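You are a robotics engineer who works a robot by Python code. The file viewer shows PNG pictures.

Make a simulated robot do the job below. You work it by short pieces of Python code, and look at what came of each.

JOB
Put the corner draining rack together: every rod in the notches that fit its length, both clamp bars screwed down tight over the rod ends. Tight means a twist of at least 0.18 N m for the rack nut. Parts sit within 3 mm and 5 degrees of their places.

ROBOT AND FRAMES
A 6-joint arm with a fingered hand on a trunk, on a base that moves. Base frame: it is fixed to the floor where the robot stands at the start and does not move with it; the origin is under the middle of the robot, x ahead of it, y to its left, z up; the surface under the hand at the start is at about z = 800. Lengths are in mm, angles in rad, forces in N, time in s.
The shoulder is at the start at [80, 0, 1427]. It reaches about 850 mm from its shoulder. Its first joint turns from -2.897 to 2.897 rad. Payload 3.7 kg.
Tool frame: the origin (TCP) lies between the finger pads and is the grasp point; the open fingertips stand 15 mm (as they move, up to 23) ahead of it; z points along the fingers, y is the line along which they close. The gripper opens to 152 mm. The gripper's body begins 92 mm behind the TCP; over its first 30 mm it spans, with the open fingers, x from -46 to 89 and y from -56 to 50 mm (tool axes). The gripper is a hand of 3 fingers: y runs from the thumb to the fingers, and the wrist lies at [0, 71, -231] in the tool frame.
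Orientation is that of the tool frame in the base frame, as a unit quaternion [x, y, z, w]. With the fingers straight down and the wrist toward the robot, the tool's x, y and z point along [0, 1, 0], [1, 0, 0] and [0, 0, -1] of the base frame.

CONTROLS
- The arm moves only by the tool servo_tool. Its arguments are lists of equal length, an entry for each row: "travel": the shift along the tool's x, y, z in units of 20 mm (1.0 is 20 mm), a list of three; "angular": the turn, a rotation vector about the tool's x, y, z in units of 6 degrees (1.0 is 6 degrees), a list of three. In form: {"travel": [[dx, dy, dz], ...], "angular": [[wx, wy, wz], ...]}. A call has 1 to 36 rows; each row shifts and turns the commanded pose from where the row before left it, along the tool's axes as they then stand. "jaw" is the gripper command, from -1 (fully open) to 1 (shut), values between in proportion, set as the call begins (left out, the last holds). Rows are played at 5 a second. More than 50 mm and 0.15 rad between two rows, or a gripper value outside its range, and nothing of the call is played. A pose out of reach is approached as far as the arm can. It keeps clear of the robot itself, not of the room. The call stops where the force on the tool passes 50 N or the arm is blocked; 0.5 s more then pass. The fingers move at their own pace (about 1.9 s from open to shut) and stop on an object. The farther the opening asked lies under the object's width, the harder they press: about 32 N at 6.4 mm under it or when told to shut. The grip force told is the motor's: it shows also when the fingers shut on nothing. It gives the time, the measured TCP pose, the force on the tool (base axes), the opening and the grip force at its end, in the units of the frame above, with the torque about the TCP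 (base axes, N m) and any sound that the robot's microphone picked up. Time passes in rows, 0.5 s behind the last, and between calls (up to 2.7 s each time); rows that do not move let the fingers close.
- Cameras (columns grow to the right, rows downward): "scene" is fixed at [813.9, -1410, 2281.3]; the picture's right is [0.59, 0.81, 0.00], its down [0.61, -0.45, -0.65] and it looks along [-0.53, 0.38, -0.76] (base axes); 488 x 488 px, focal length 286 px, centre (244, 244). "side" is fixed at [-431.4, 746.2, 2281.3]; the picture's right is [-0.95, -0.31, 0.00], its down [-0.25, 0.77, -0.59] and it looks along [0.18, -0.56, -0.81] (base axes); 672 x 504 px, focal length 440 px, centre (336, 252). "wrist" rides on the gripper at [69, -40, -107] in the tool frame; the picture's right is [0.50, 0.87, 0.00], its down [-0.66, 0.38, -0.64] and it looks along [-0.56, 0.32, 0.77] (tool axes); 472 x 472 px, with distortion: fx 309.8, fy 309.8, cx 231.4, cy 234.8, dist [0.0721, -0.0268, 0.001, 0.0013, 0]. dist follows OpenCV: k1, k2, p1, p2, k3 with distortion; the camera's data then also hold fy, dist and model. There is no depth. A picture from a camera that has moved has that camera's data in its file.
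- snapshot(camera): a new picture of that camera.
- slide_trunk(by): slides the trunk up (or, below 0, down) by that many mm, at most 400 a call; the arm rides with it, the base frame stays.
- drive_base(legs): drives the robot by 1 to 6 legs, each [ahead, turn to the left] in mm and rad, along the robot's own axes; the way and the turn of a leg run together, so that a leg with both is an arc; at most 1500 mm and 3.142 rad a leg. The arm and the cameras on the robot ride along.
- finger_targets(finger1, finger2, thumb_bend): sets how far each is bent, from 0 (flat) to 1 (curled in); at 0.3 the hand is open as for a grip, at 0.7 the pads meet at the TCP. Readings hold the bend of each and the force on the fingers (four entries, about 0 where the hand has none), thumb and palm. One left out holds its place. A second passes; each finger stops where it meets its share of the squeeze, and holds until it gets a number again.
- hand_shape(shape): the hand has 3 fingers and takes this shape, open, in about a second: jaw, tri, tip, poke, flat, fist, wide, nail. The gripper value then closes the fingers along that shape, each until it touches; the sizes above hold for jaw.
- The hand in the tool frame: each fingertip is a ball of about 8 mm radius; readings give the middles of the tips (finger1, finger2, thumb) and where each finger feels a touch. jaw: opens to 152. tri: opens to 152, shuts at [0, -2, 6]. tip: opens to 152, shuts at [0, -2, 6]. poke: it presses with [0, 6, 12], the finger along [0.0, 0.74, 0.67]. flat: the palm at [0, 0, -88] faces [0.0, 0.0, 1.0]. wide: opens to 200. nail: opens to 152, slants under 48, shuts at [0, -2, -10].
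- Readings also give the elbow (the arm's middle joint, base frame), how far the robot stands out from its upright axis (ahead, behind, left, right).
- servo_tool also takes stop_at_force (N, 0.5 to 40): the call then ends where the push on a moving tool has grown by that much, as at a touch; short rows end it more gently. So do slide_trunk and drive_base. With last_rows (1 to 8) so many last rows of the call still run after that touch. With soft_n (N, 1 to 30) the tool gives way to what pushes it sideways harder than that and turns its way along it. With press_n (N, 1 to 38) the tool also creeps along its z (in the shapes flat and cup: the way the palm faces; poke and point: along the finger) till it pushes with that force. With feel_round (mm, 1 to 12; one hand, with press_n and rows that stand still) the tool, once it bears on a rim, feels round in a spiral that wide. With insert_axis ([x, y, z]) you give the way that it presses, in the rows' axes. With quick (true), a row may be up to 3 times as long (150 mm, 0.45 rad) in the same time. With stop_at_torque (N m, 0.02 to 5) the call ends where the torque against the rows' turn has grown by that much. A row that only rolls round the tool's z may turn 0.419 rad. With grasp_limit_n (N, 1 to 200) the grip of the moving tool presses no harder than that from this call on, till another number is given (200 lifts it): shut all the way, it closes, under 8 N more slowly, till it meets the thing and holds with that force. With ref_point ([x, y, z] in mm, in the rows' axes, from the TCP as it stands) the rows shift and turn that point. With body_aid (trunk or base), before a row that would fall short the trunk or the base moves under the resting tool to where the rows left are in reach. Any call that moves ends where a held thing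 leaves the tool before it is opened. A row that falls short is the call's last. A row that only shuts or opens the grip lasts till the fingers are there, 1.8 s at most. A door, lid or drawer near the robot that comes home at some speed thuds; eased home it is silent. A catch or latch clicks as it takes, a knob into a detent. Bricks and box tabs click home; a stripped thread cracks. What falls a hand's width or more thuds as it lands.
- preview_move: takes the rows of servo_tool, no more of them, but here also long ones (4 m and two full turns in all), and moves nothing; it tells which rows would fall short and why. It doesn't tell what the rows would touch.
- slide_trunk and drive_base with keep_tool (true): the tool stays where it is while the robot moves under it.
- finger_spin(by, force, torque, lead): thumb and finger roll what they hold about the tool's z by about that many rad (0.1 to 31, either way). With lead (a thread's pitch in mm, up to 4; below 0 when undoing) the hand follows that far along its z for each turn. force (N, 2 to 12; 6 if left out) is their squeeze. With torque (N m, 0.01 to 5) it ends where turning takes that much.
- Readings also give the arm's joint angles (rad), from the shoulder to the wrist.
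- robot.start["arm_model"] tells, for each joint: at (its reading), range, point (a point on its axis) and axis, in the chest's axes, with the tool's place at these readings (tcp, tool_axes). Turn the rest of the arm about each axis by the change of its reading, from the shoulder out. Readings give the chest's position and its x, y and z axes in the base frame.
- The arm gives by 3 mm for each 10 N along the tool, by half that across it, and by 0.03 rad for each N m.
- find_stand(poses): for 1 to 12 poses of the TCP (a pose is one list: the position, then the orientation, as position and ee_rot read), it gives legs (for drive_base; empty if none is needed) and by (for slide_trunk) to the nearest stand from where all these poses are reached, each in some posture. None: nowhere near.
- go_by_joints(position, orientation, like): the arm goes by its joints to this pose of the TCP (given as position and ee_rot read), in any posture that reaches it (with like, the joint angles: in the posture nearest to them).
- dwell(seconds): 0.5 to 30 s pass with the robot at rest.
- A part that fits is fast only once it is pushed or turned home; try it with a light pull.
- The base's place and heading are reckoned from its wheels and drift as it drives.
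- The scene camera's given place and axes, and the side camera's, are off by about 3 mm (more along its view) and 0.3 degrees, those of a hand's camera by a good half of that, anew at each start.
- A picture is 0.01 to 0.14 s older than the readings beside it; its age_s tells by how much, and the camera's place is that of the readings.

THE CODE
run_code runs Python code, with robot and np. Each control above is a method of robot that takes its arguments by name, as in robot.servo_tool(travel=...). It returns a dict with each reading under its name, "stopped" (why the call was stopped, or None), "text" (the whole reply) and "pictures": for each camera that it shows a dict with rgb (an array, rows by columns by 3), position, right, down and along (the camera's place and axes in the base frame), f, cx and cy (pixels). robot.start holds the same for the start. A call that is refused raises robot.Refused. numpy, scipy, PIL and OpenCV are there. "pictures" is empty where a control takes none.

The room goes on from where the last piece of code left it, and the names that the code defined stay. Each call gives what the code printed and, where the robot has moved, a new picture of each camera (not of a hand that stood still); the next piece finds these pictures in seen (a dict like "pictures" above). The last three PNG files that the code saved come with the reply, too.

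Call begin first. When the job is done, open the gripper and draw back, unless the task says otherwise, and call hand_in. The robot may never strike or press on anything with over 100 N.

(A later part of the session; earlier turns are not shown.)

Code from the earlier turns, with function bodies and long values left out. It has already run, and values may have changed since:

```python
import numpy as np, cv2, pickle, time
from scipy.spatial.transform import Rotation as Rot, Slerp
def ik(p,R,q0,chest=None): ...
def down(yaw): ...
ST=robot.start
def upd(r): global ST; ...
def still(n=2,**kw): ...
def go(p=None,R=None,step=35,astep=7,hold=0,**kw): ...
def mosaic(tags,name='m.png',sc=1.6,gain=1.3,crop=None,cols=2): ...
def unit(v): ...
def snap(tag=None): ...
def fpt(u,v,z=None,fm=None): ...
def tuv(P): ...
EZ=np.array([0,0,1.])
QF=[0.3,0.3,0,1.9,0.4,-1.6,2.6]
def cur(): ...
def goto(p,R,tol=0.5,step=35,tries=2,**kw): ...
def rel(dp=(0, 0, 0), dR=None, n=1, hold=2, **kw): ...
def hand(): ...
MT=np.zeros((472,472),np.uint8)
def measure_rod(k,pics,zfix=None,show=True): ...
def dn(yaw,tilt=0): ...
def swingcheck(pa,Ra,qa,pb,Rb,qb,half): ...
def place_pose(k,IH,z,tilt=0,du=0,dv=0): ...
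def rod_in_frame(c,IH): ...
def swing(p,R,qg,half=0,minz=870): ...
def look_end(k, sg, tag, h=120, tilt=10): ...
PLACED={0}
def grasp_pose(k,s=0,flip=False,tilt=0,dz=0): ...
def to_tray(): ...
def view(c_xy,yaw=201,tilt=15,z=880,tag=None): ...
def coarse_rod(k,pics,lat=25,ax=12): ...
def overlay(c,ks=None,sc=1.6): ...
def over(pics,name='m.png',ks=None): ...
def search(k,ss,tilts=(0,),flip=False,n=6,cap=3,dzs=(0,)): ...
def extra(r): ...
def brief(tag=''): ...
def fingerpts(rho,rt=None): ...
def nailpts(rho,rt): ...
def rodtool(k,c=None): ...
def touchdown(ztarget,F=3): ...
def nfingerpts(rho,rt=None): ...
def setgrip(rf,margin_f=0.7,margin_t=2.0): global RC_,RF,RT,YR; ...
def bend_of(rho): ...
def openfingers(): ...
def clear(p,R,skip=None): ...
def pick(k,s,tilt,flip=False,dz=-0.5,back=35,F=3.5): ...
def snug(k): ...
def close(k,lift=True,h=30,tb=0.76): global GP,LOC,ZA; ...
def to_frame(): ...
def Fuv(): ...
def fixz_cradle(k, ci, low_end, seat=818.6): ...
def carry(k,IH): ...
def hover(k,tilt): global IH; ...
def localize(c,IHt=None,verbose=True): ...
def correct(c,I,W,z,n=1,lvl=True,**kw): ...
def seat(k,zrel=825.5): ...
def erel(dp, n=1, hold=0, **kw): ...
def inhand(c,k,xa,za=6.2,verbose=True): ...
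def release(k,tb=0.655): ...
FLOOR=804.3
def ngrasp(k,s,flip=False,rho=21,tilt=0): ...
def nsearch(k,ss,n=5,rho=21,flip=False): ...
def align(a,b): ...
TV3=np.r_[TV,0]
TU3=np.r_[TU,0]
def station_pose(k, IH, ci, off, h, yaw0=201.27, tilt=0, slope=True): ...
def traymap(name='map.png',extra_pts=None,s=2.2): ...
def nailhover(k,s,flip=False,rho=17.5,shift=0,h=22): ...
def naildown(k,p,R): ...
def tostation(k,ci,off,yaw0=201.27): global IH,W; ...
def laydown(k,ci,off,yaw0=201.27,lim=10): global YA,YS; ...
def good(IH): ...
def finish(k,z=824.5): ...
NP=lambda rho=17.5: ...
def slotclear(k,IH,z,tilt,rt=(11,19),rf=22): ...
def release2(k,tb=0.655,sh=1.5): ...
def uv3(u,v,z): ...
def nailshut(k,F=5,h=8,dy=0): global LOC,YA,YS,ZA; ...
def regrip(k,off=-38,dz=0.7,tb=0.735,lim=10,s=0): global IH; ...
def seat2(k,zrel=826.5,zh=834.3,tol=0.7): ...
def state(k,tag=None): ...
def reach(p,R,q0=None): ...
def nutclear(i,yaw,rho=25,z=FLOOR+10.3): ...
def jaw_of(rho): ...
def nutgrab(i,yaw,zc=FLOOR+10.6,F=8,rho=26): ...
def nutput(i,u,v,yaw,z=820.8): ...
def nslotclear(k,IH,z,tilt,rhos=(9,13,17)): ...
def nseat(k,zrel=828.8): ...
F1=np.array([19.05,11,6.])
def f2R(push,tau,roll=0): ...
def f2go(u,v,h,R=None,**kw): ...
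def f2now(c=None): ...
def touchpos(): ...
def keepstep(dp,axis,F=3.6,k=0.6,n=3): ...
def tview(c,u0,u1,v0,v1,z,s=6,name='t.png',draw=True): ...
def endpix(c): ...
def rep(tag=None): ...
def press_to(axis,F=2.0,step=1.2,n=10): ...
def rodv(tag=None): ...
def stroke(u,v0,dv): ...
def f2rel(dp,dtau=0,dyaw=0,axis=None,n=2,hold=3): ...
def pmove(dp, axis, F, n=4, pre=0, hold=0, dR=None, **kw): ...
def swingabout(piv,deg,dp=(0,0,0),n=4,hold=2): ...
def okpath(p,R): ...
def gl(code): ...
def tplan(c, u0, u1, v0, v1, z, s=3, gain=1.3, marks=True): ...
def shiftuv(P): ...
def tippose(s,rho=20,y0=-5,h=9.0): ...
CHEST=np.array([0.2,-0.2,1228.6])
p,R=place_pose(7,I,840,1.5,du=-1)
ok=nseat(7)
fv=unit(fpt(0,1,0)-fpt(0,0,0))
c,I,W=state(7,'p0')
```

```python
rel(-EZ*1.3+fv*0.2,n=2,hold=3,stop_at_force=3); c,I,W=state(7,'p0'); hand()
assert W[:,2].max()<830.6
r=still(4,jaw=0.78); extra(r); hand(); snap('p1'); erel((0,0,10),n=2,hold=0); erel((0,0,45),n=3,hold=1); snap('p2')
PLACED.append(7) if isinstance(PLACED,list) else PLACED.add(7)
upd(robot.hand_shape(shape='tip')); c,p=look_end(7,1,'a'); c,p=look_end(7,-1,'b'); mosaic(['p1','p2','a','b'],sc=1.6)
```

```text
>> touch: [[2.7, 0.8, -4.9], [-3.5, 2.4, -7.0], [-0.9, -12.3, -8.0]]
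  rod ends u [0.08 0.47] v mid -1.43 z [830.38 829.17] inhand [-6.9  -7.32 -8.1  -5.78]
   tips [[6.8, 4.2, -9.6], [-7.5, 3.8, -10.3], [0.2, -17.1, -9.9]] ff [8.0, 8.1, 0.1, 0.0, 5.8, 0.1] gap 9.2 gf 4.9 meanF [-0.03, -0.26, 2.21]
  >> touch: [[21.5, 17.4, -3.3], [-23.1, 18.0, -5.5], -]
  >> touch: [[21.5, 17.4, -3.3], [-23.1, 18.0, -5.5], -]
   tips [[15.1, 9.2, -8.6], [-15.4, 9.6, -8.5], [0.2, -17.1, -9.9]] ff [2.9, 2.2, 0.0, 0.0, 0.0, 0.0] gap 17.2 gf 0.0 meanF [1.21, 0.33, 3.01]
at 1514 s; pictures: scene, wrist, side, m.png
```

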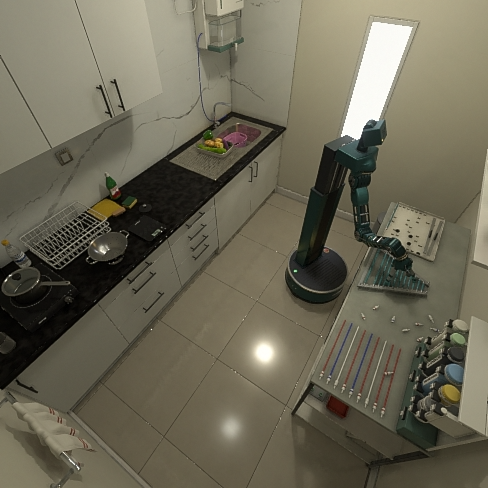

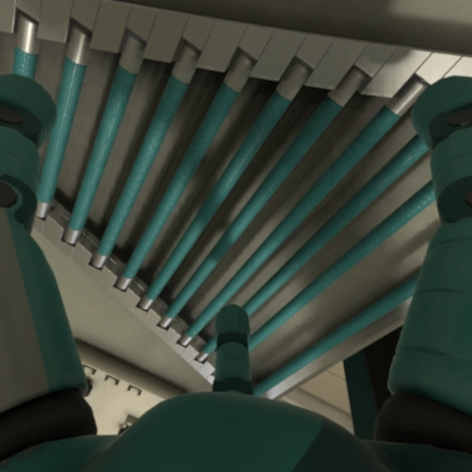

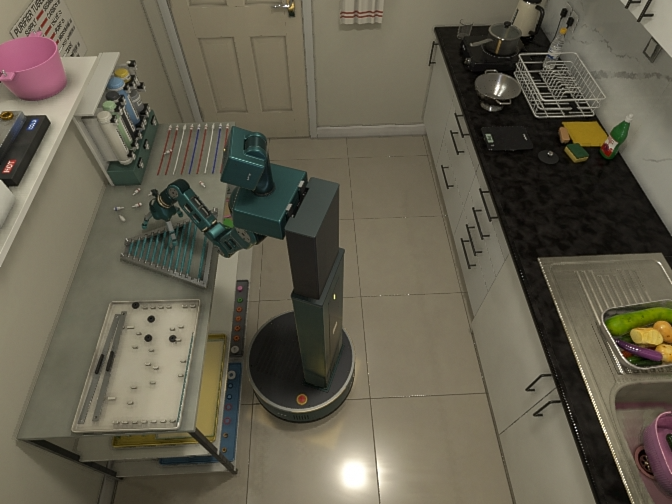

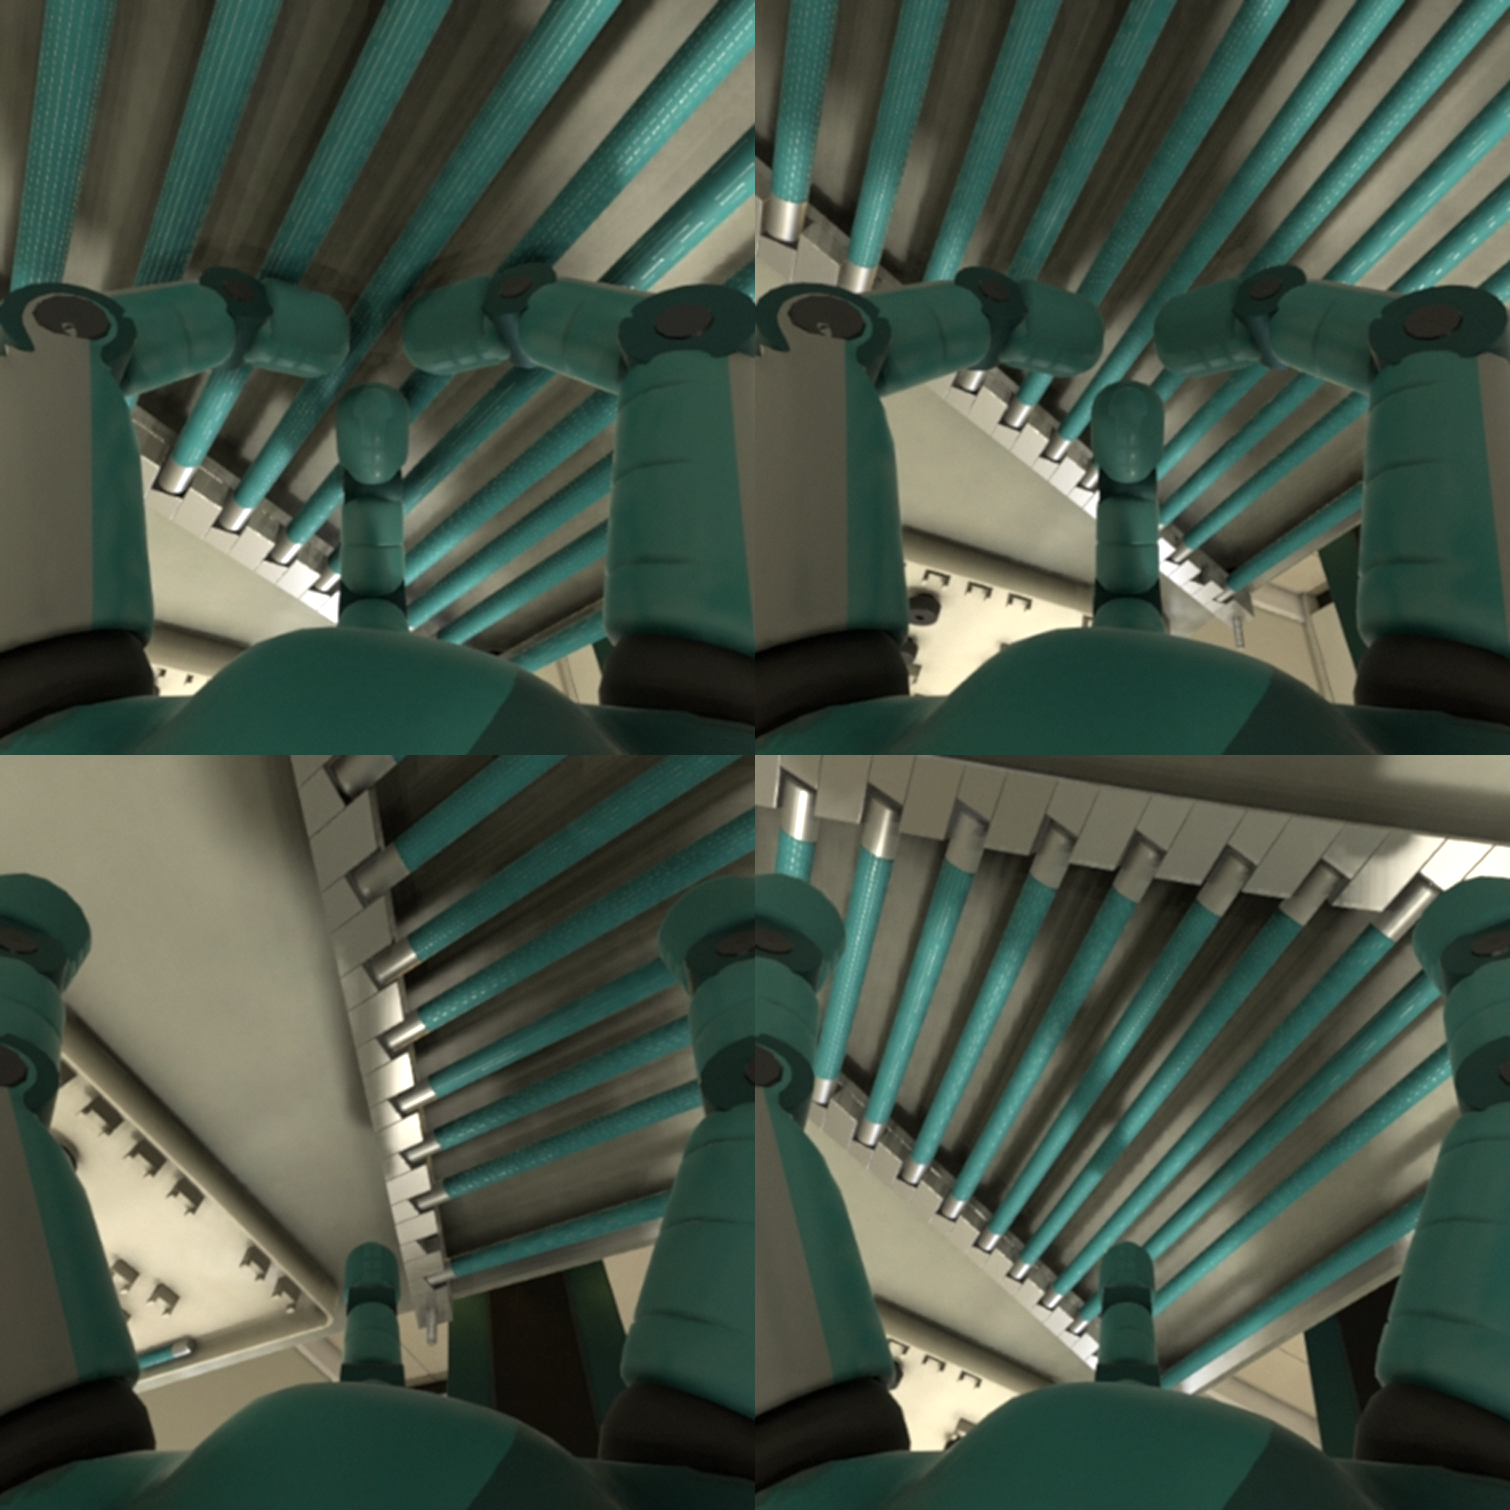

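```python
print(F1)
def f1R(cl,tau,roll=0):
    R=down(cl+120); d=np.array([np.cos(np.radians(cl)),np.sin(np.radians(cl)),0]); ax=np.cross(d,EZ)
    R2=Rot.from_rotvec(ax*np.radians(tau)).as_matrix()@R
    assert (R2@np.array([.866,.5,0]))[2]<=1e-9
    return Rot.from_rotvec(d*np.radians(roll)).as_matrix()@R2
print(f1R(111,0)@[-.866,-.5,0],TV3)
for dz in (0,70,150):
  for cl in (112,120,130):
    for tau in (15,22):
        R=f1R(cl,tau); out=[]
        for u,v,h in ((356,116,8.5),(388,120,38),(356,170,18)):
            q,e_=ik(uv3(u,v,FLOOR+h)-R@F1,R,QF,chest=CHEST+[0,0,dz]); out.append((round(e_,1),np.round(q[3:],2).tolist()))
        print(dz,cl,tau,out)
```

```text
[19.05 11.    6.  ]
[-0.36  0.93  0.  ] [-0.36  0.93  0.  ]
0 112 15 [(np.float64(18.6), [2.36, 0.44, -1.47, 3.0]), (np.float64(25.4), [2.32, 0.46, -1.57, 3.0]), (np.float64(43.8), [2.3, 0.44, -1.4, 3.0])]
0 112 22 [(np.float64(11.8), [2.35, 0.57, -1.42, 3.0]), (np.float64(21.7), [2.31, 0.61, -1.5, 3.0]), (np.float64(36.3), [2.3, 0.57, -1.31, 3.0])]
0 120 15 [(np.float64(0.0), [2.35, 0.46, -1.57, 3.0]), (np.float64(5.9), [2.3, 0.49, -1.66, 3.0]), (np.float64(23.7), [2.29, 0.44, -1.49, 3.0])]
0 120 22 [(np.float64(0.0), [2.32, 0.63, -1.52, 2.97]), (np.float64(4.5), [2.29, 0.65, -1.6, 3.0]), (np.float64(18.3), [2.28, 0.58, -1.43, 3.0])]
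0 130 15 [(np.float64(0.0), [2.31, 0.6, -1.64, 2.86]), (np.float64(0.0), [2.26, 0.62, -1.73, 2.91]), (np.float64(0.0), [2.27, 0.47, -1.6, 2.99])]
0 130 22 [(np.float64(0.0), [2.27, 0.76, -1.62, 2.84]), (np.float64(0.0), [2.23, 0.77, -1.69, 2.91]), (np.float64(0.0), [2.25, 0.63, -1.55, 2.98])]
70 112 15 [(np.float64(2.3), [2.17, 0.37, -1.23, 3.0]), (np.float64(6.1), [2.16, 0.39, -1.35, 3.0]), (np.float64(27.3), [2.12, 0.4, -1.18, 3.0])]
70 112 22 [(np.float64(0.0), [2.16, 0.54, -1.19, 2.93]), (np.float64(0.0), [2.16, 0.52, -1.3, 2.99]), (np.float64(17.1), [2.12, 0.5, -1.12, 3.0])]
70 120 15 [(np.float64(0.0), [2.15, 0.48, -1.3, 2.86]), (np.float64(0.0), [2.14, 0.48, -1.41, 2.9]), (np.float64(6.5), [2.12, 0.38, -1.26, 3.0])]
70 120 22 [(np.float64(0.0), [2.12, 0.65, -1.29, 2.79]), (np.float64(0.0), [2.12, 0.64, -1.38, 2.86]), (np.float64(0.0), [2.11, 0.51, -1.21, 2.98])]
70 130 15 [(np.float64(0.0), [2.12, 0.61, -1.41, 2.69]), (np.float64(0.0), [2.1, 0.61, -1.5, 2.75]), (np.float64(0.0), [2.09, 0.49, -1.34, 2.86])]
70 130 22 [(np.float64(0.0), [2.07, 0.77, -1.42, 2.64]), (np.float64(0.0), [2.06, 0.76, -1.49, 2.72]), (np.float64(0.0), [2.06, 0.65, -1.32, 2.81])]
150 112 15 [(np.float64(0.0), [1.9, 0.41, -0.95, 2.89]), (np.float64(0.0), [1.92, 0.4, -1.06, 2.92]), (np.float64(13.3), [1.86, 0.36, -0.91, 3.0])]
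150 112 22 [(np.float64(0.0), [1.88, 0.63, -0.93, 2.74]), (np.float64(0.0), [1.9, 0.59, -1.04, 2.81]), (np.float64(0.6), [1.87, 0.44, -0.86, 3.0])]
150 120 15 [(np.float64(0.0), [1.88, 0.54, -1.03, 2.7]), (np.float64(0.0), [1.9, 0.52, -1.14, 2.75]), (np.float64(0.0), [1.86, 0.39, -0.98, 2.93])]
150 120 22 [(np.float64(0.0), [1.84, 0.74, -1.05, 2.58]), (np.float64(0.0), [1.86, 0.7, -1.14, 2.66]), (np.float64(0.0), [1.84, 0.59, -0.95, 2.8])]
150 130 15 [(np.float64(0.0), [1.85, 0.66, -1.16, 2.5]), (np.float64(0.0), [1.86, 0.64, -1.25, 2.56]), (np.float64(0.0), [1.83, 0.54, -1.08, 2.7])]
150 130 22 [(np.float64(0.0), [1.79, 0.83, -1.2, 2.41]), (np.float64(0.0), [1.8, 0.8, -1.27, 2.5]), (np.float64(0.0), [1.79, 0.73, -1.09, 2.6])]
at 1514 s; pictures: none, as the robot has not moved
```

```python
upd(robot.slide_trunk(by=70)); CHEST=np.array([0.2,-0.2,1298.6]); print(ST['chest position'])
def f1go(u,v,h,R,**kw): return goto(uv3(u,v,FLOOR+h)-R@F1,R,**kw)
def f1now(c=None):
    p,R=(c or snap())['pose']; P=p+R@F1; return np.r_[tuv(P),P[2]-FLOOR]
def rep1(tag=None):
    c=snap(tag); c['mask']=MT; print(np.round(f1now(c),1),np.round(Fuv(),1),ST['finger forces'][0],ST['bend']); touchpos(); return c
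R1=f1R(130,22)
go(uv3(480,-60,960),dn(235,5)); f1go(365,150,100,R1,tries=1)
still(1,grasp_limit_n=20); upd(robot.finger_targets(finger1=0.63,finger2=0.3,thumb_bend=0.3)); hand()
c1=rep1('a'); f1go(358,120,45,R1); c2=rep1('b'); f1go(358,175,45,R1); c3=rep1('c'); measure_rod(1,[c1,c2,c3]); over([c1,c2,c3]); print(ST['joint angles'],ST['elbow'])
```

```text
[1.2, 0.4, 1297.3]
   tips [[31.9, 18.8, 11.9], [-73.1, 42.1, 5.8], [0.2, -84.9, 6.1]] ff [0.0, 0.0, 0.1, 0.0, 0.0, 0.1] gap 92.7 gf 0.2 meanF [-0.15, 0.02, 0.0]
[365.6 149.7 100.1] [-0.1  0.1  0. ] 0.0 [0.53, 0.3, 0.31]
[358.4 120.3  45.1] [-0.1  0.1  0.2] 0.0 [0.63, 0.3, 0.31]
[358.1 175.3  44.5] [-0.2 -0.2  0.2] 0.0 [0.63, 0.3, 0.31]
rod 1 moved [-0.61  0.14 -0.03 -0.35 -0.05 -0.06] uv [357.05 441.67 352.31 142.61] n [(29, [1]), (14, [1]), (13, [])] rms 0.17
[-0.707, -0.007, 0.0, 2.131, 0.623, -1.403, 2.892] [105.2, 22.4, 957.2]
at 1525 s; pictures: scene, wrist, side
```

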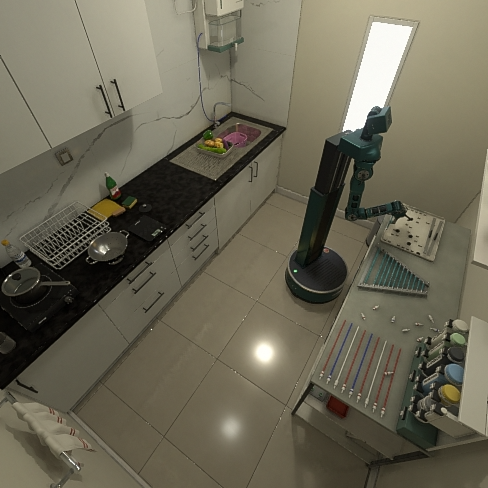

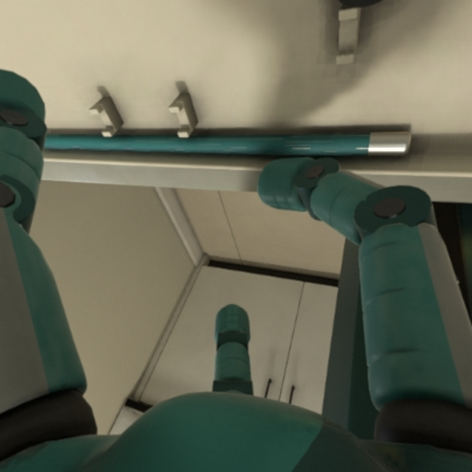

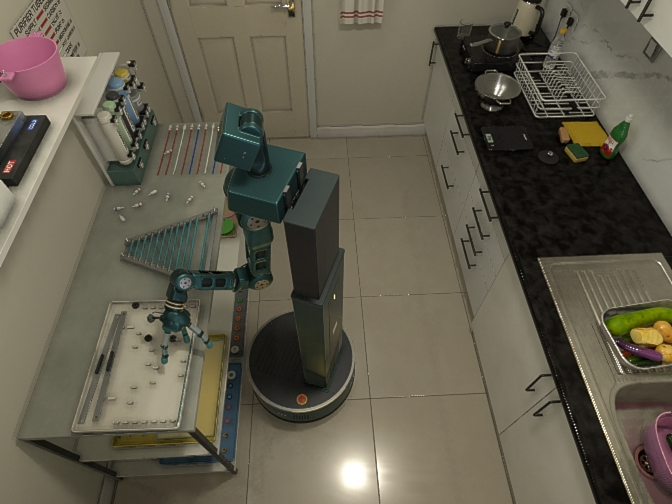

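```python
f1go(356,165,26,R1); f1go(356,165,19.8,R1,step=3,stop_at_force=3); rep1()
pmove((0,0,0),-EZ,2,n=1,hold=4); rep1('a')
pmove(TU3*8.5-EZ*1.5,-EZ,2,n=10,hold=2); rep1('b')
erel((0,0,12),n=2,hold=1); f1go(358,112,30,R1); c=rep1('c'); measure_rod(1,[c],zfix=[FLOOR+5]*2)
mosaic(['a','b','c'],sc=1.3,cols=3)
```

```text
[355.9 164.2  19.8] [ 0.3 -0.1 -0.4] 0.1 [0.63, 0.3, 0.31]
  >> touch: [[15.0, 11.5, 16.1], -, -]
[356.6 163.3  17.6] [ 0.2 -0.4  1.3] 4.7 [0.64, 0.3, 0.31]
   touch 0 [352.08 168.97   9.49] ff [4.7, 0.0, 0.0, 0.0, 0.0, 0.0]
[364.7 165.1  13.8] [ 0.1 -0.1  0.1] 0.0 [0.63, 0.3, 0.31]
[358.5 111.3  30.5] [-0.1 -0.5  0.2] 0.0 [0.63, 0.3, 0.31]
rod 1 moved [-0.72 -0.38  0.04 -0.56 -0.32  0.08] uv [356.23 441.58 351.67 142.51] n [(4, [1])] rms 0.01
at 1535 s; pictures: scene, wrist, side, m.png
```

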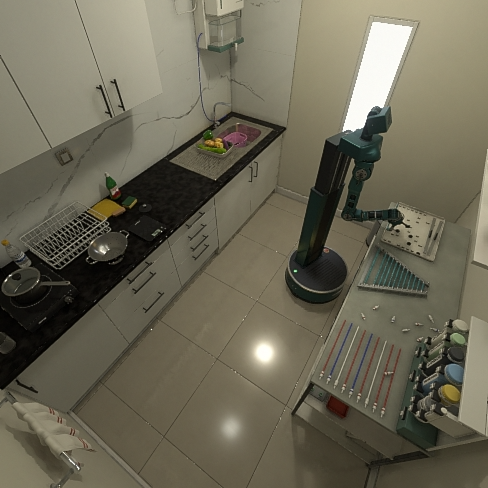

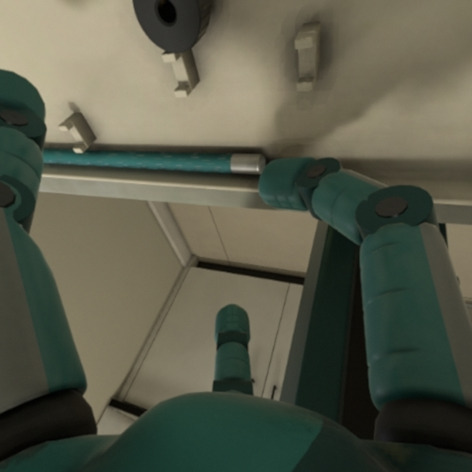

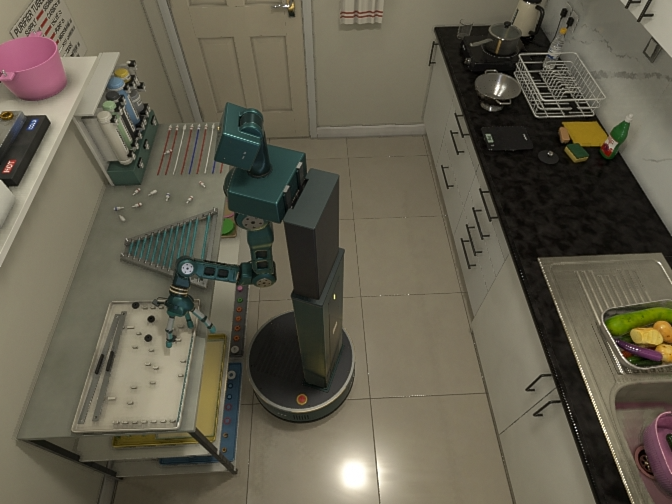

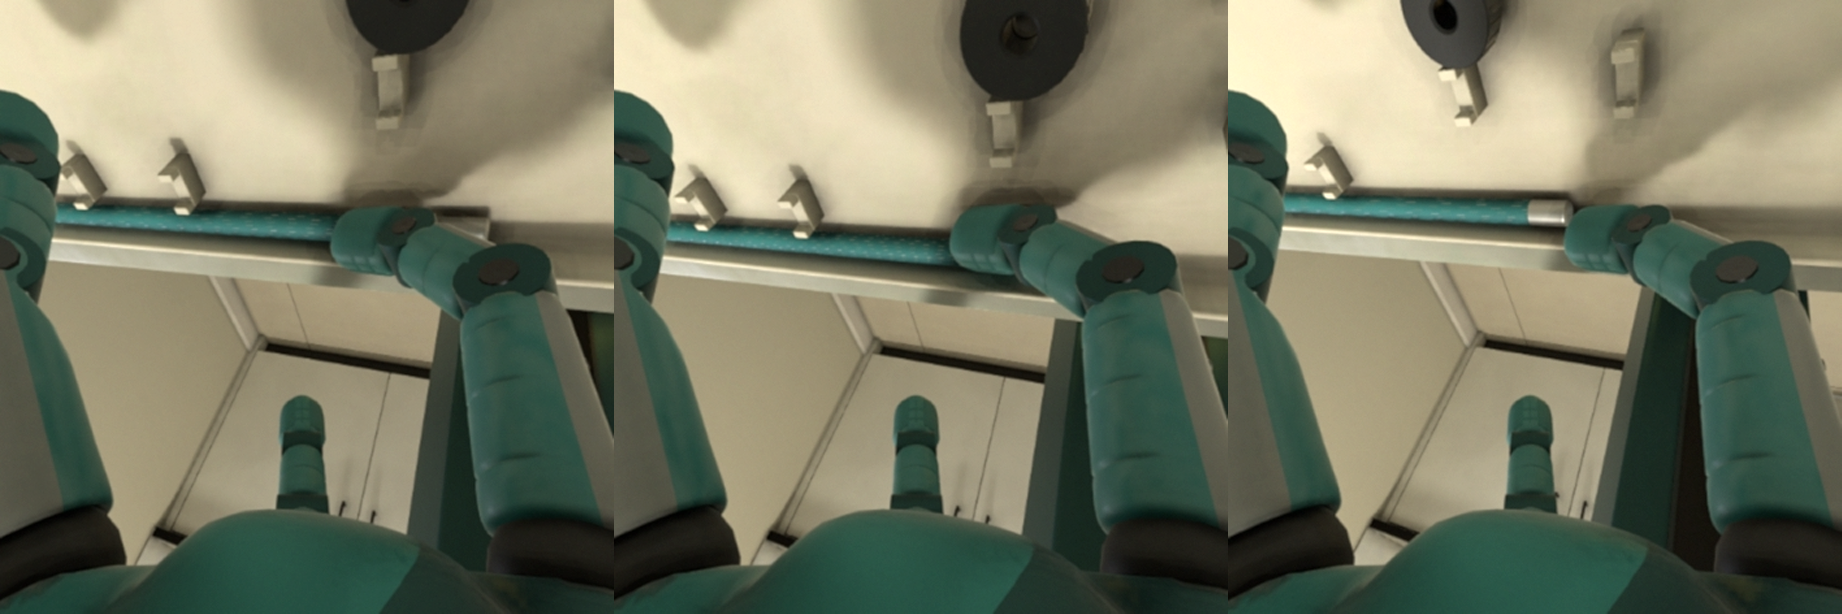

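```python
def rodu(tag='c'):
    c=rep1(tag); measure_rod(1,[c],zfix=[FLOOR+5]*2); return c
for j in range(2):
    f1go(355.0,160,24,R1); f1go(355.0,160,20.5,R1,step=2,stop_at_force=2); rep1()
    pmove((0,0,0),-EZ,2,n=1,hold=5); rep1('a%d'%j)
    pmove(TU3*3.4-EZ*0.6,-EZ,2,n=6,hold=2); rep1('b%d'%j)
    erel((0,0,8),n=2,hold=1); rodu('c%d'%j)
mosaic(['a0','b0','c0','a1','b1','c1'],sc=1.6,cols=3,crop=(100,80,472,260))
```

```text
[355.7 160.1  20.9] [-0.  -0.  -0.5] 0.0 [0.63, 0.3, 0.31]
  >> touch: [[15.0, 10.8, 14.9], -, -]
[355.7 159.1  17.9] [ 0.2 -0.5  1.3] 4.5 [0.64, 0.3, 0.31]
   touch 0 [351.76 164.84  10.96] ff [4.5, 0.0, 0.1, 0.0, 0.1, 0.0]
  >> touch: [[14.7, 13.0, 15.9], -, -]
[358.9 160.5  18.1] [-0.2 -0.2  1.2] 0.3 [0.64, 0.3, 0.31]
   touch 0 [353.23 165.11   9.9 ] ff [0.3, 0.0, 0.1, 0.1, 0.0, 0.0]
[358.3 160.5  25.8] [-0.2 -0.2  1.2] 0.0 [0.63, 0.3, 0.31]
rod 1 moved [ 0.01  0.   -0.    0.3   0.11 -0.  ] uv [356.24 441.58 351.99 142.51] n [(3, [])] rms 0.01
[355.4 159.4  20.7] [0.8 0.5 0.1] 0.6 [0.63, 0.3, 0.31]
   touch 0 [347.52 160.36  19.5 ] ff [0.6, 0.1, 0.0, 0.1, 0.1, 0.1]
  >> touch: [[17.1, 13.0, 11.6], -, -]
[354.2 160.   18.1] [ 1.4 -0.   0.9] 3.5 [0.63, 0.3, 0.31]
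   touch 0 [350.82 161.81  13.19] ff [3.5, 0.0, 0.0, 0.0, 0.0, 0.0]
  >> touch: [[15.4, 11.8, 14.3], -, -]
[357.2 160.9  16.8] [ 0.  -0.1  0.8] 1.7 [0.64, 0.3, 0.31]
   touch 0 [352.98 165.54  10.18] ff [1.7, 0.0, 0.0, 0.0, 0.1, 0.0]
[357.9 160.3  23.9] [ 0.  -0.1  0.8] 0.1 [0.63, 0.3, 0.31]
rod 1 moved [-0.42 -0.16  0.    0.18  0.07  0.  ] uv [355.79 441.58 352.19 142.51] n [(2, [])] rms 0.00
at 1552 s; pictures: scene, wrist, side, m.png
```

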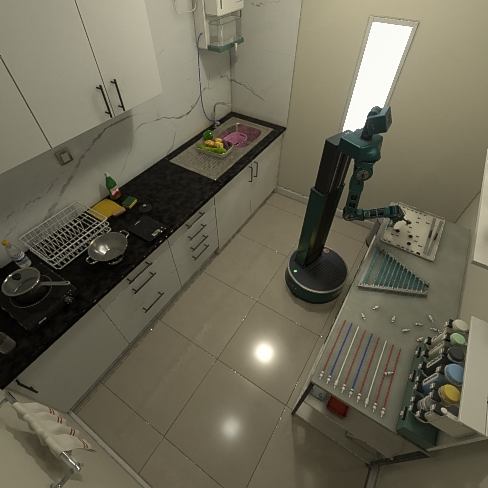

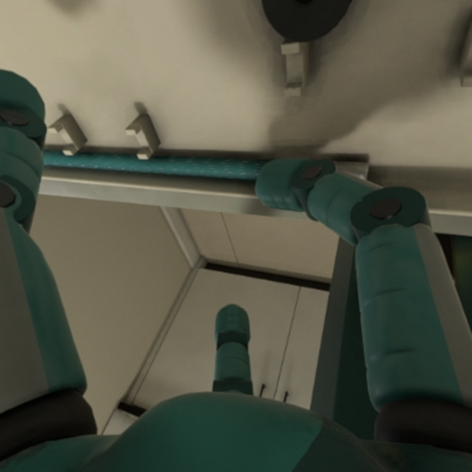

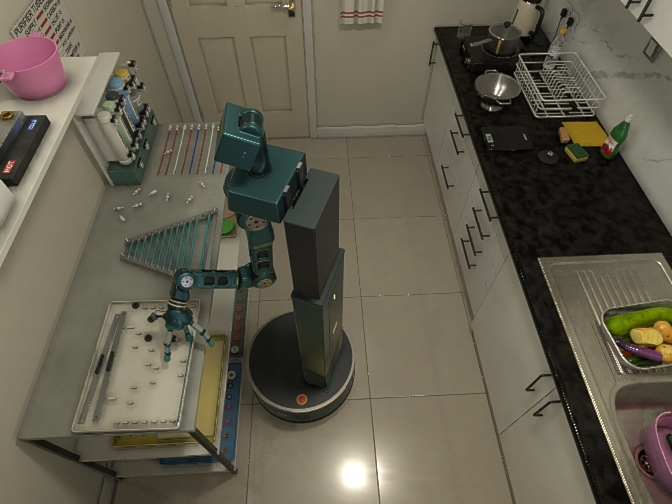

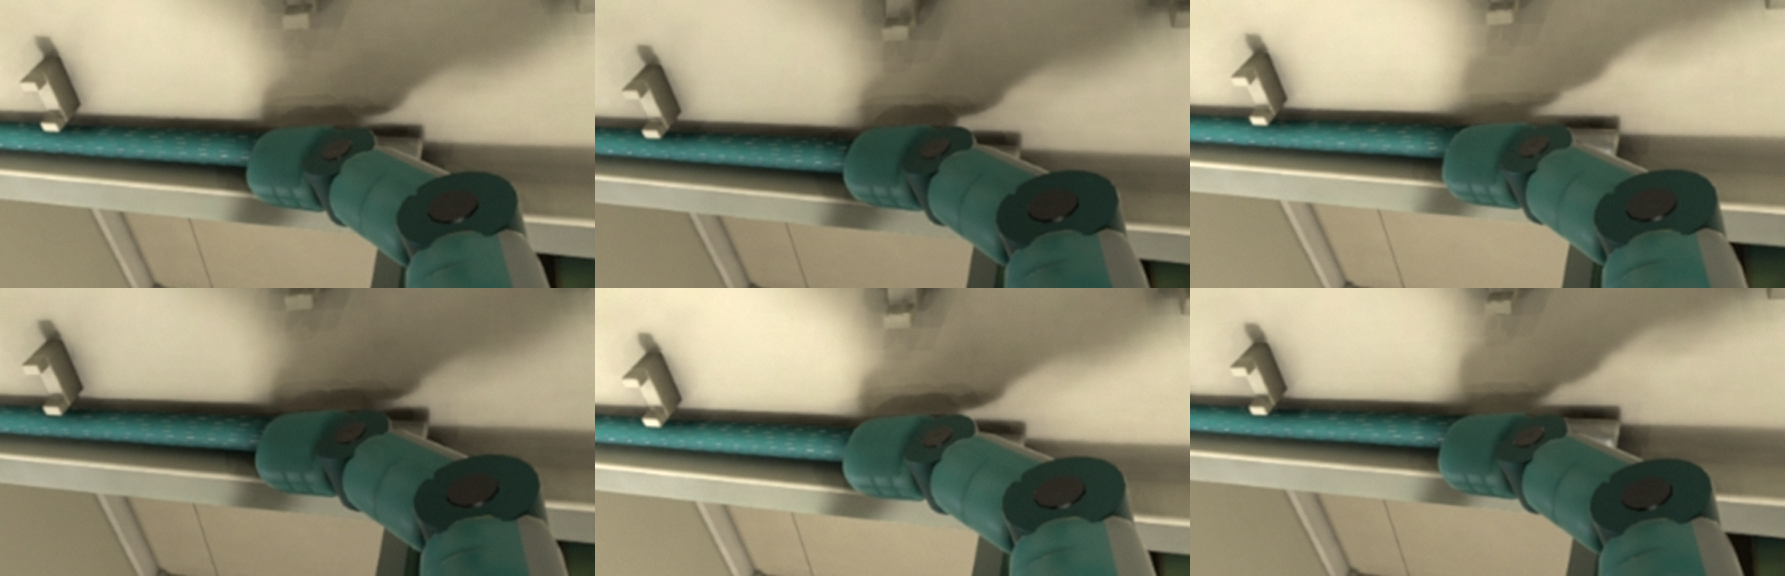

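```python
for j in range(1):
    f1go(355.2,160,24,R1); f1go(355.2,160,20.5,R1,step=2,stop_at_force=2); rep1()
    pmove((0,0,0),-EZ,5,n=1,hold=6); rep1('a%d'%j)
    for i in range(3): still(1); print(ST['finger forces'][0],ST['force'])
    pmove(TU3*4.5-EZ*0.8,-EZ,5,n=6,hold=2); rep1('b%d'%j)
    erel((0,0,8),n=1,hold=1); rodu('c%d'%j)
mosaic(['a0','b0','c0'],sc=1.6,cols=3,crop=(100,80,472,260))
```

```text
[355.2 160.5  20.9] [ 0.5 -0.1  0. ] 0.7 [0.63, 0.3, 0.31]
   touch 0 [349.17 161.22  19.37] ff [0.7, 0.0, 0.0, 0.0, 0.1, 0.0]
  >> touch: [[16.6, 11.7, 14.1], -, -]
[355.  161.   17.7] [ 0.6 -0.   3.5] 5.2 [0.63, 0.3, 0.31]
   touch 0 [351.81 164.81  10.8 ] ff [5.2, 0.0, 0.0, 0.1, 0.0, 0.0]
  >> touch: [[16.4, 11.6, 13.5], -, -]
3.7 [0.6, 1.3, 2.0]
  >> touch: [[14.3, 9.8, 12.4], -, -]
4.9 [1.9, -0.5, 4.4]
  >> touch: [[16.2, 12.1, 12.4], -, -]
3.2 [-0.2, 1.2, 3.4]
  >> touch: [[13.4, 12.1, 13.7], -, -]
[359.4 159.9  14.9] [-1.   0.4  5.4] 5.9 [0.65, 0.3, 0.31]
   touch 0 [353.51 165.46   9.45] ff [5.9, 0.1, 0.0, 0.0, 0.0, 0.1]
[358.8 160.   21.4] [-1.   0.4  5.4] 0.1 [0.6, 0.3, 0.31]
rod 1 moved [ 0.18  0.07 -0.    1.    0.38 -0.  ] uv [355.98 441.58 353.26 142.5 ] n [(1, [])] rms 0.01
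at 1563 s; pictures: scene, wrist, side, m.png
```

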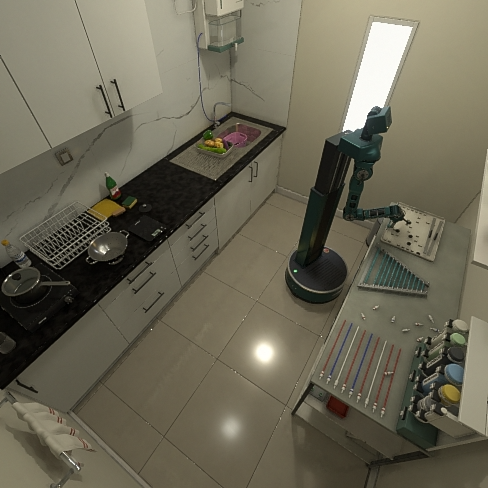

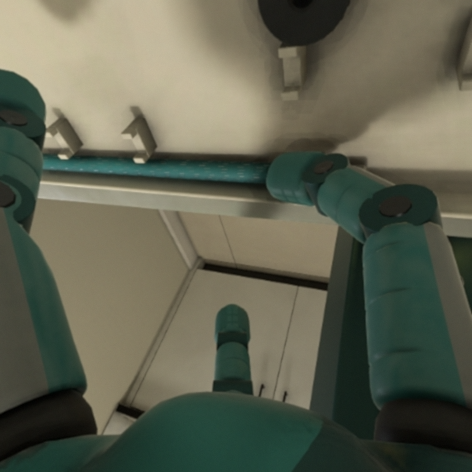

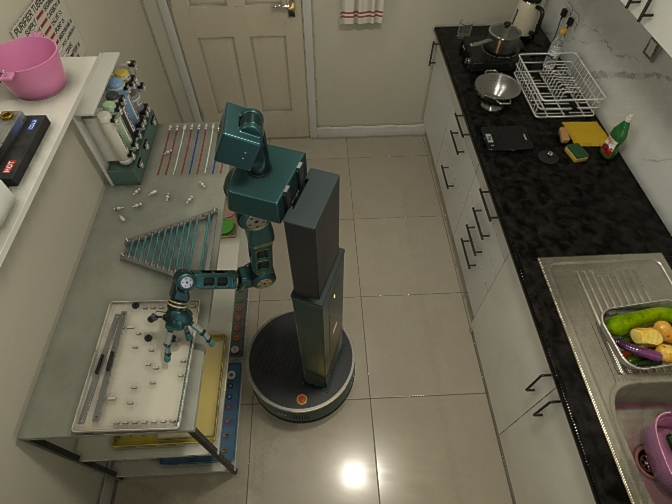

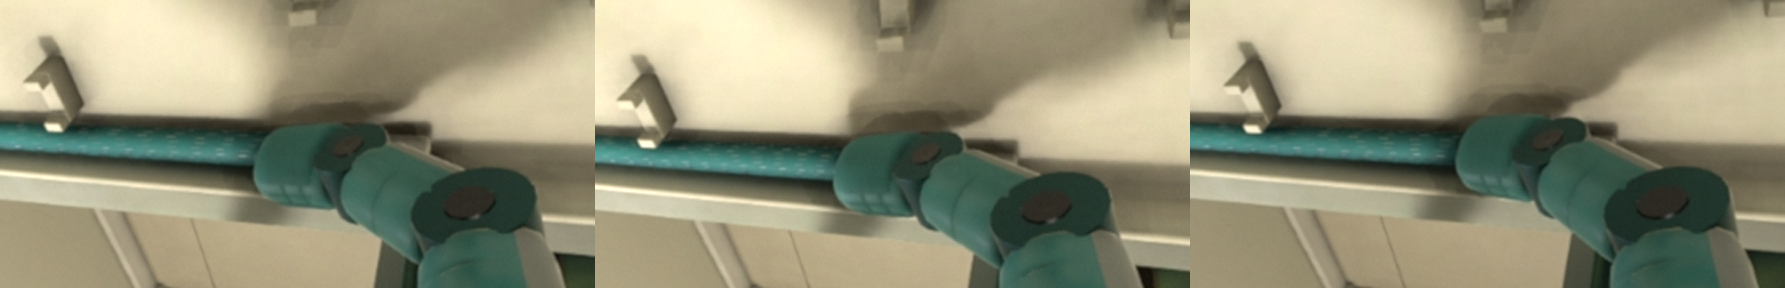

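```python
for j in range(2):
    f1go(355.3,160,24,R1); f1go(355.3,160,20.5,R1,step=2,stop_at_force=2)
    pmove((0,0,0),-EZ,5,n=1,hold=6); rep1('a%d'%j)
    pmove(TU3*4.0-EZ*0.4,-EZ,5,n=6,hold=1); rep1('b%d'%j)
    erel((0,0,8),n=1,hold=1); rodu('c%d'%j)
R2=f1R(122,22); f1go(358,112,30,R2); c=rodu('d'); print(ST['joint angles'])
mosaic(['a1','b1','d'],sc=1.6,cols=3,crop=(100,80,472,260))
```

```text
>> touch: [[17.6, 12.0, 14.7], -, -]
[354.7 161.   16.7] [0.5 0.2 4.1] 7.2 [0.63, 0.3, 0.3]
   touch 0 [351.88 164.27   8.89] ff [7.2, 0.0, 0.0, 0.1, 0.0, 0.0]
  >> touch: [[15.5, 11.0, 14.8], -, -]
[358.4 158.7  17.4] [0.5 0.2 4.1] 4.3 [0.64, 0.3, 0.3]
   touch 0 [354.7  163.93  10.44] ff [4.3, 0.0, 0.0, 0.0, 0.0, 0.0]
[358.5 160.4  23.8] [0.5 0.2 4.1] 0.0 [0.62, 0.3, 0.3]
rod 1 moved [ 1.15  0.44 -0.    0.89  0.33  0.  ] uv [357.22 441.57 354.2  142.49] n [(3, [])] rms 0.08
  >> touch: [[19.2, 10.9, 14.4], -, -]
[355.6 161.2  17.6] [ 0.1 -0.   3.7] 7.4 [0.63, 0.3, 0.3]
   touch 0 [354.82 164.2    9.75] ff [7.4, 0.0, 0.0, 0.1, 0.0, 0.1]
  >> touch: [[17.3, 10.4, 14.8], -, -]
[358.9 160.2  18.3] [ 0.1 -0.   3.7] 5.6 [0.63, 0.3, 0.3]
   touch 0 [356.97 164.83  10.88] ff [5.6, 0.1, 0.0, 0.0, 0.0, 0.0]
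[359.7 160.1  24.1] [ 0.1 -0.   3.7] 0.0 [0.62, 0.3, 0.3]
rod 1 moved [ 3.38  1.25 -0.    1.72  0.63 -0.  ] uv [360.82 441.51 356.04 142.45] n [(3, [])] rms 0.03
[357.3 111.9  29.1] [-0.1 -0.2 -0.4] 0.0 [0.63, 0.3, 0.3]
rod 1 moved [ 0.15 -0.36  0.    0.18 -0.35  0.  ] uv [360.82 441.12 356.08 142.06] n [(1, [1])] rms 0.00
[-0.501, -0.112, 0.0, 2.178, 0.67, -1.393, 2.806]
at 1581 s; pictures: scene, wrist, side, m.png
```

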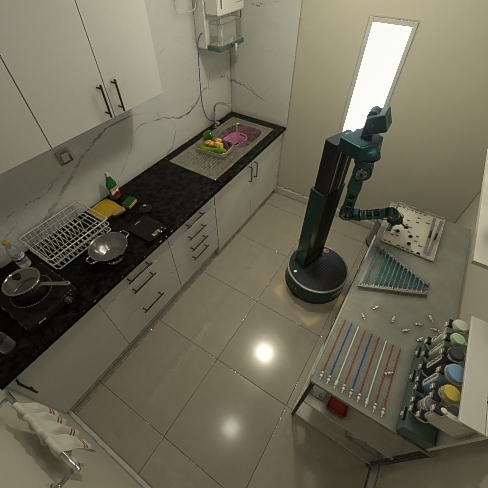

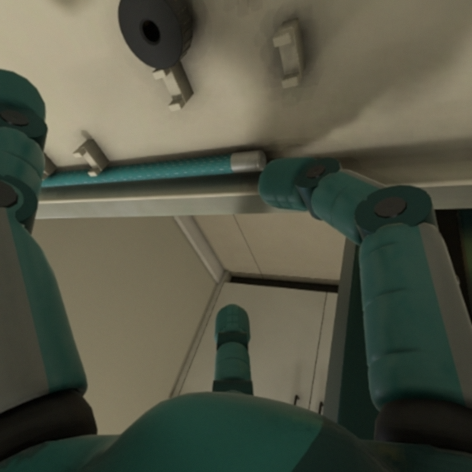

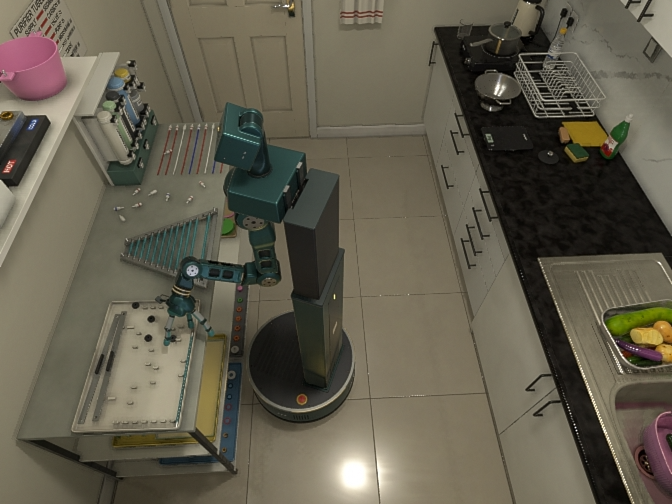

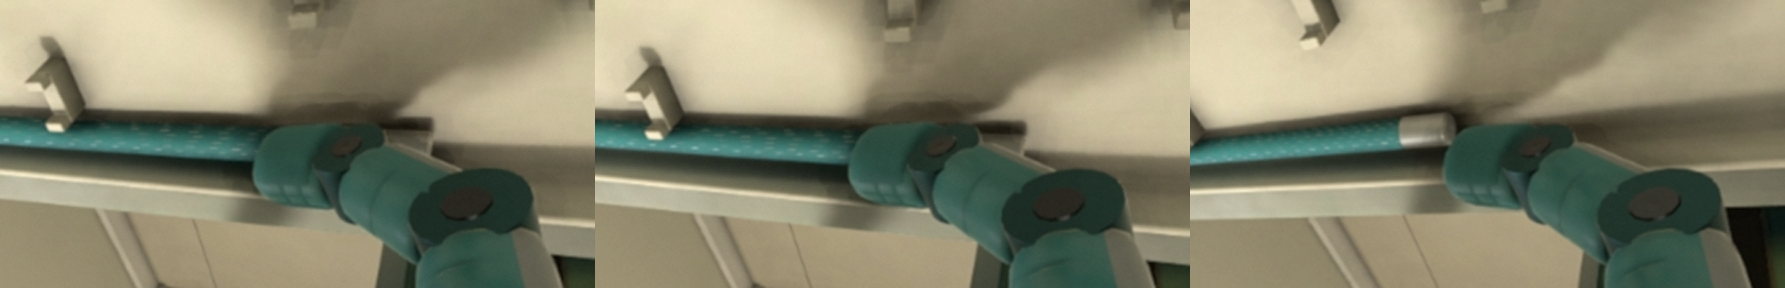

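```python
f1go(356.6,115,14,R2,step=5); rep1()
f1go(356.6,115.2,8.9,R2,step=2); c=rep1('e0')
still(1,grasp_limit_n=4)
r=upd(robot.finger_targets(finger1=0.67)); extra(r); hand(); print(ST['bend'])
for i in range(3): still(3); rep1('e%d'%(i+1)); print(ST['fingertips'][0])
mosaic(['e0','e1','e2','e3'],sc=4,crop=(180,130,380,250))
```

```text
[357.1 114.9  13.7] [ 0.   0.4 -0.3] 0.1 [0.63, 0.3, 0.3]
[356.7 115.1   8.6] [ 0.5  0.  -0.1] 0.0 [0.63, 0.3, 0.3]
   tips [[15.7, 9.2, 6.9], [-73.1, 42.1, 5.8], [-0.8, -90.1, 5.1]] ff [0.2, 0.0, 0.0, 0.0, 0.1, 0.1] gap 85.3 gf 0.3 meanF [-0.04, 0.26, 0.3]
[0.64, 0.3, 0.3]
  >> touch: [[10.0, 5.4, 10.3], -, -]
[356.  114.6   8.8] [ 0.2 -1.5 -0.2] 2.3 [0.66, 0.3, 0.3]
   touch 0 [354.06 125.95   8.76] ff [2.3, 0.0, 0.0, 0.0, 0.1, 0.0]
[13.4, 8.7, 7.2]
  >> touch: [[9.6, 5.7, 10.0], -, -]
[356.1 114.7   9.2] [ 0.4 -2.4 -0.6] 2.4 [0.66, 0.3, 0.31]
   touch 0 [353.71 125.97   9.52] ff [2.4, 0.0, 0.0, 0.1, 0.0, 0.0]
[13.4, 8.7, 7.2]
  >> touch: [[10.5, 5.0, 11.0], -, -]
[355.9 115.1   9.2] [ 0.2 -2.2  0. ] 2.1 [0.66, 0.3, 0.31]
   touch 0 [354.58 126.54   8.48] ff [2.1, 0.0, 0.0, 0.0, 0.0, 0.0]
[13.4, 8.7, 7.2]
at 1589 s; pictures: scene, wrist, side, m.png
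```

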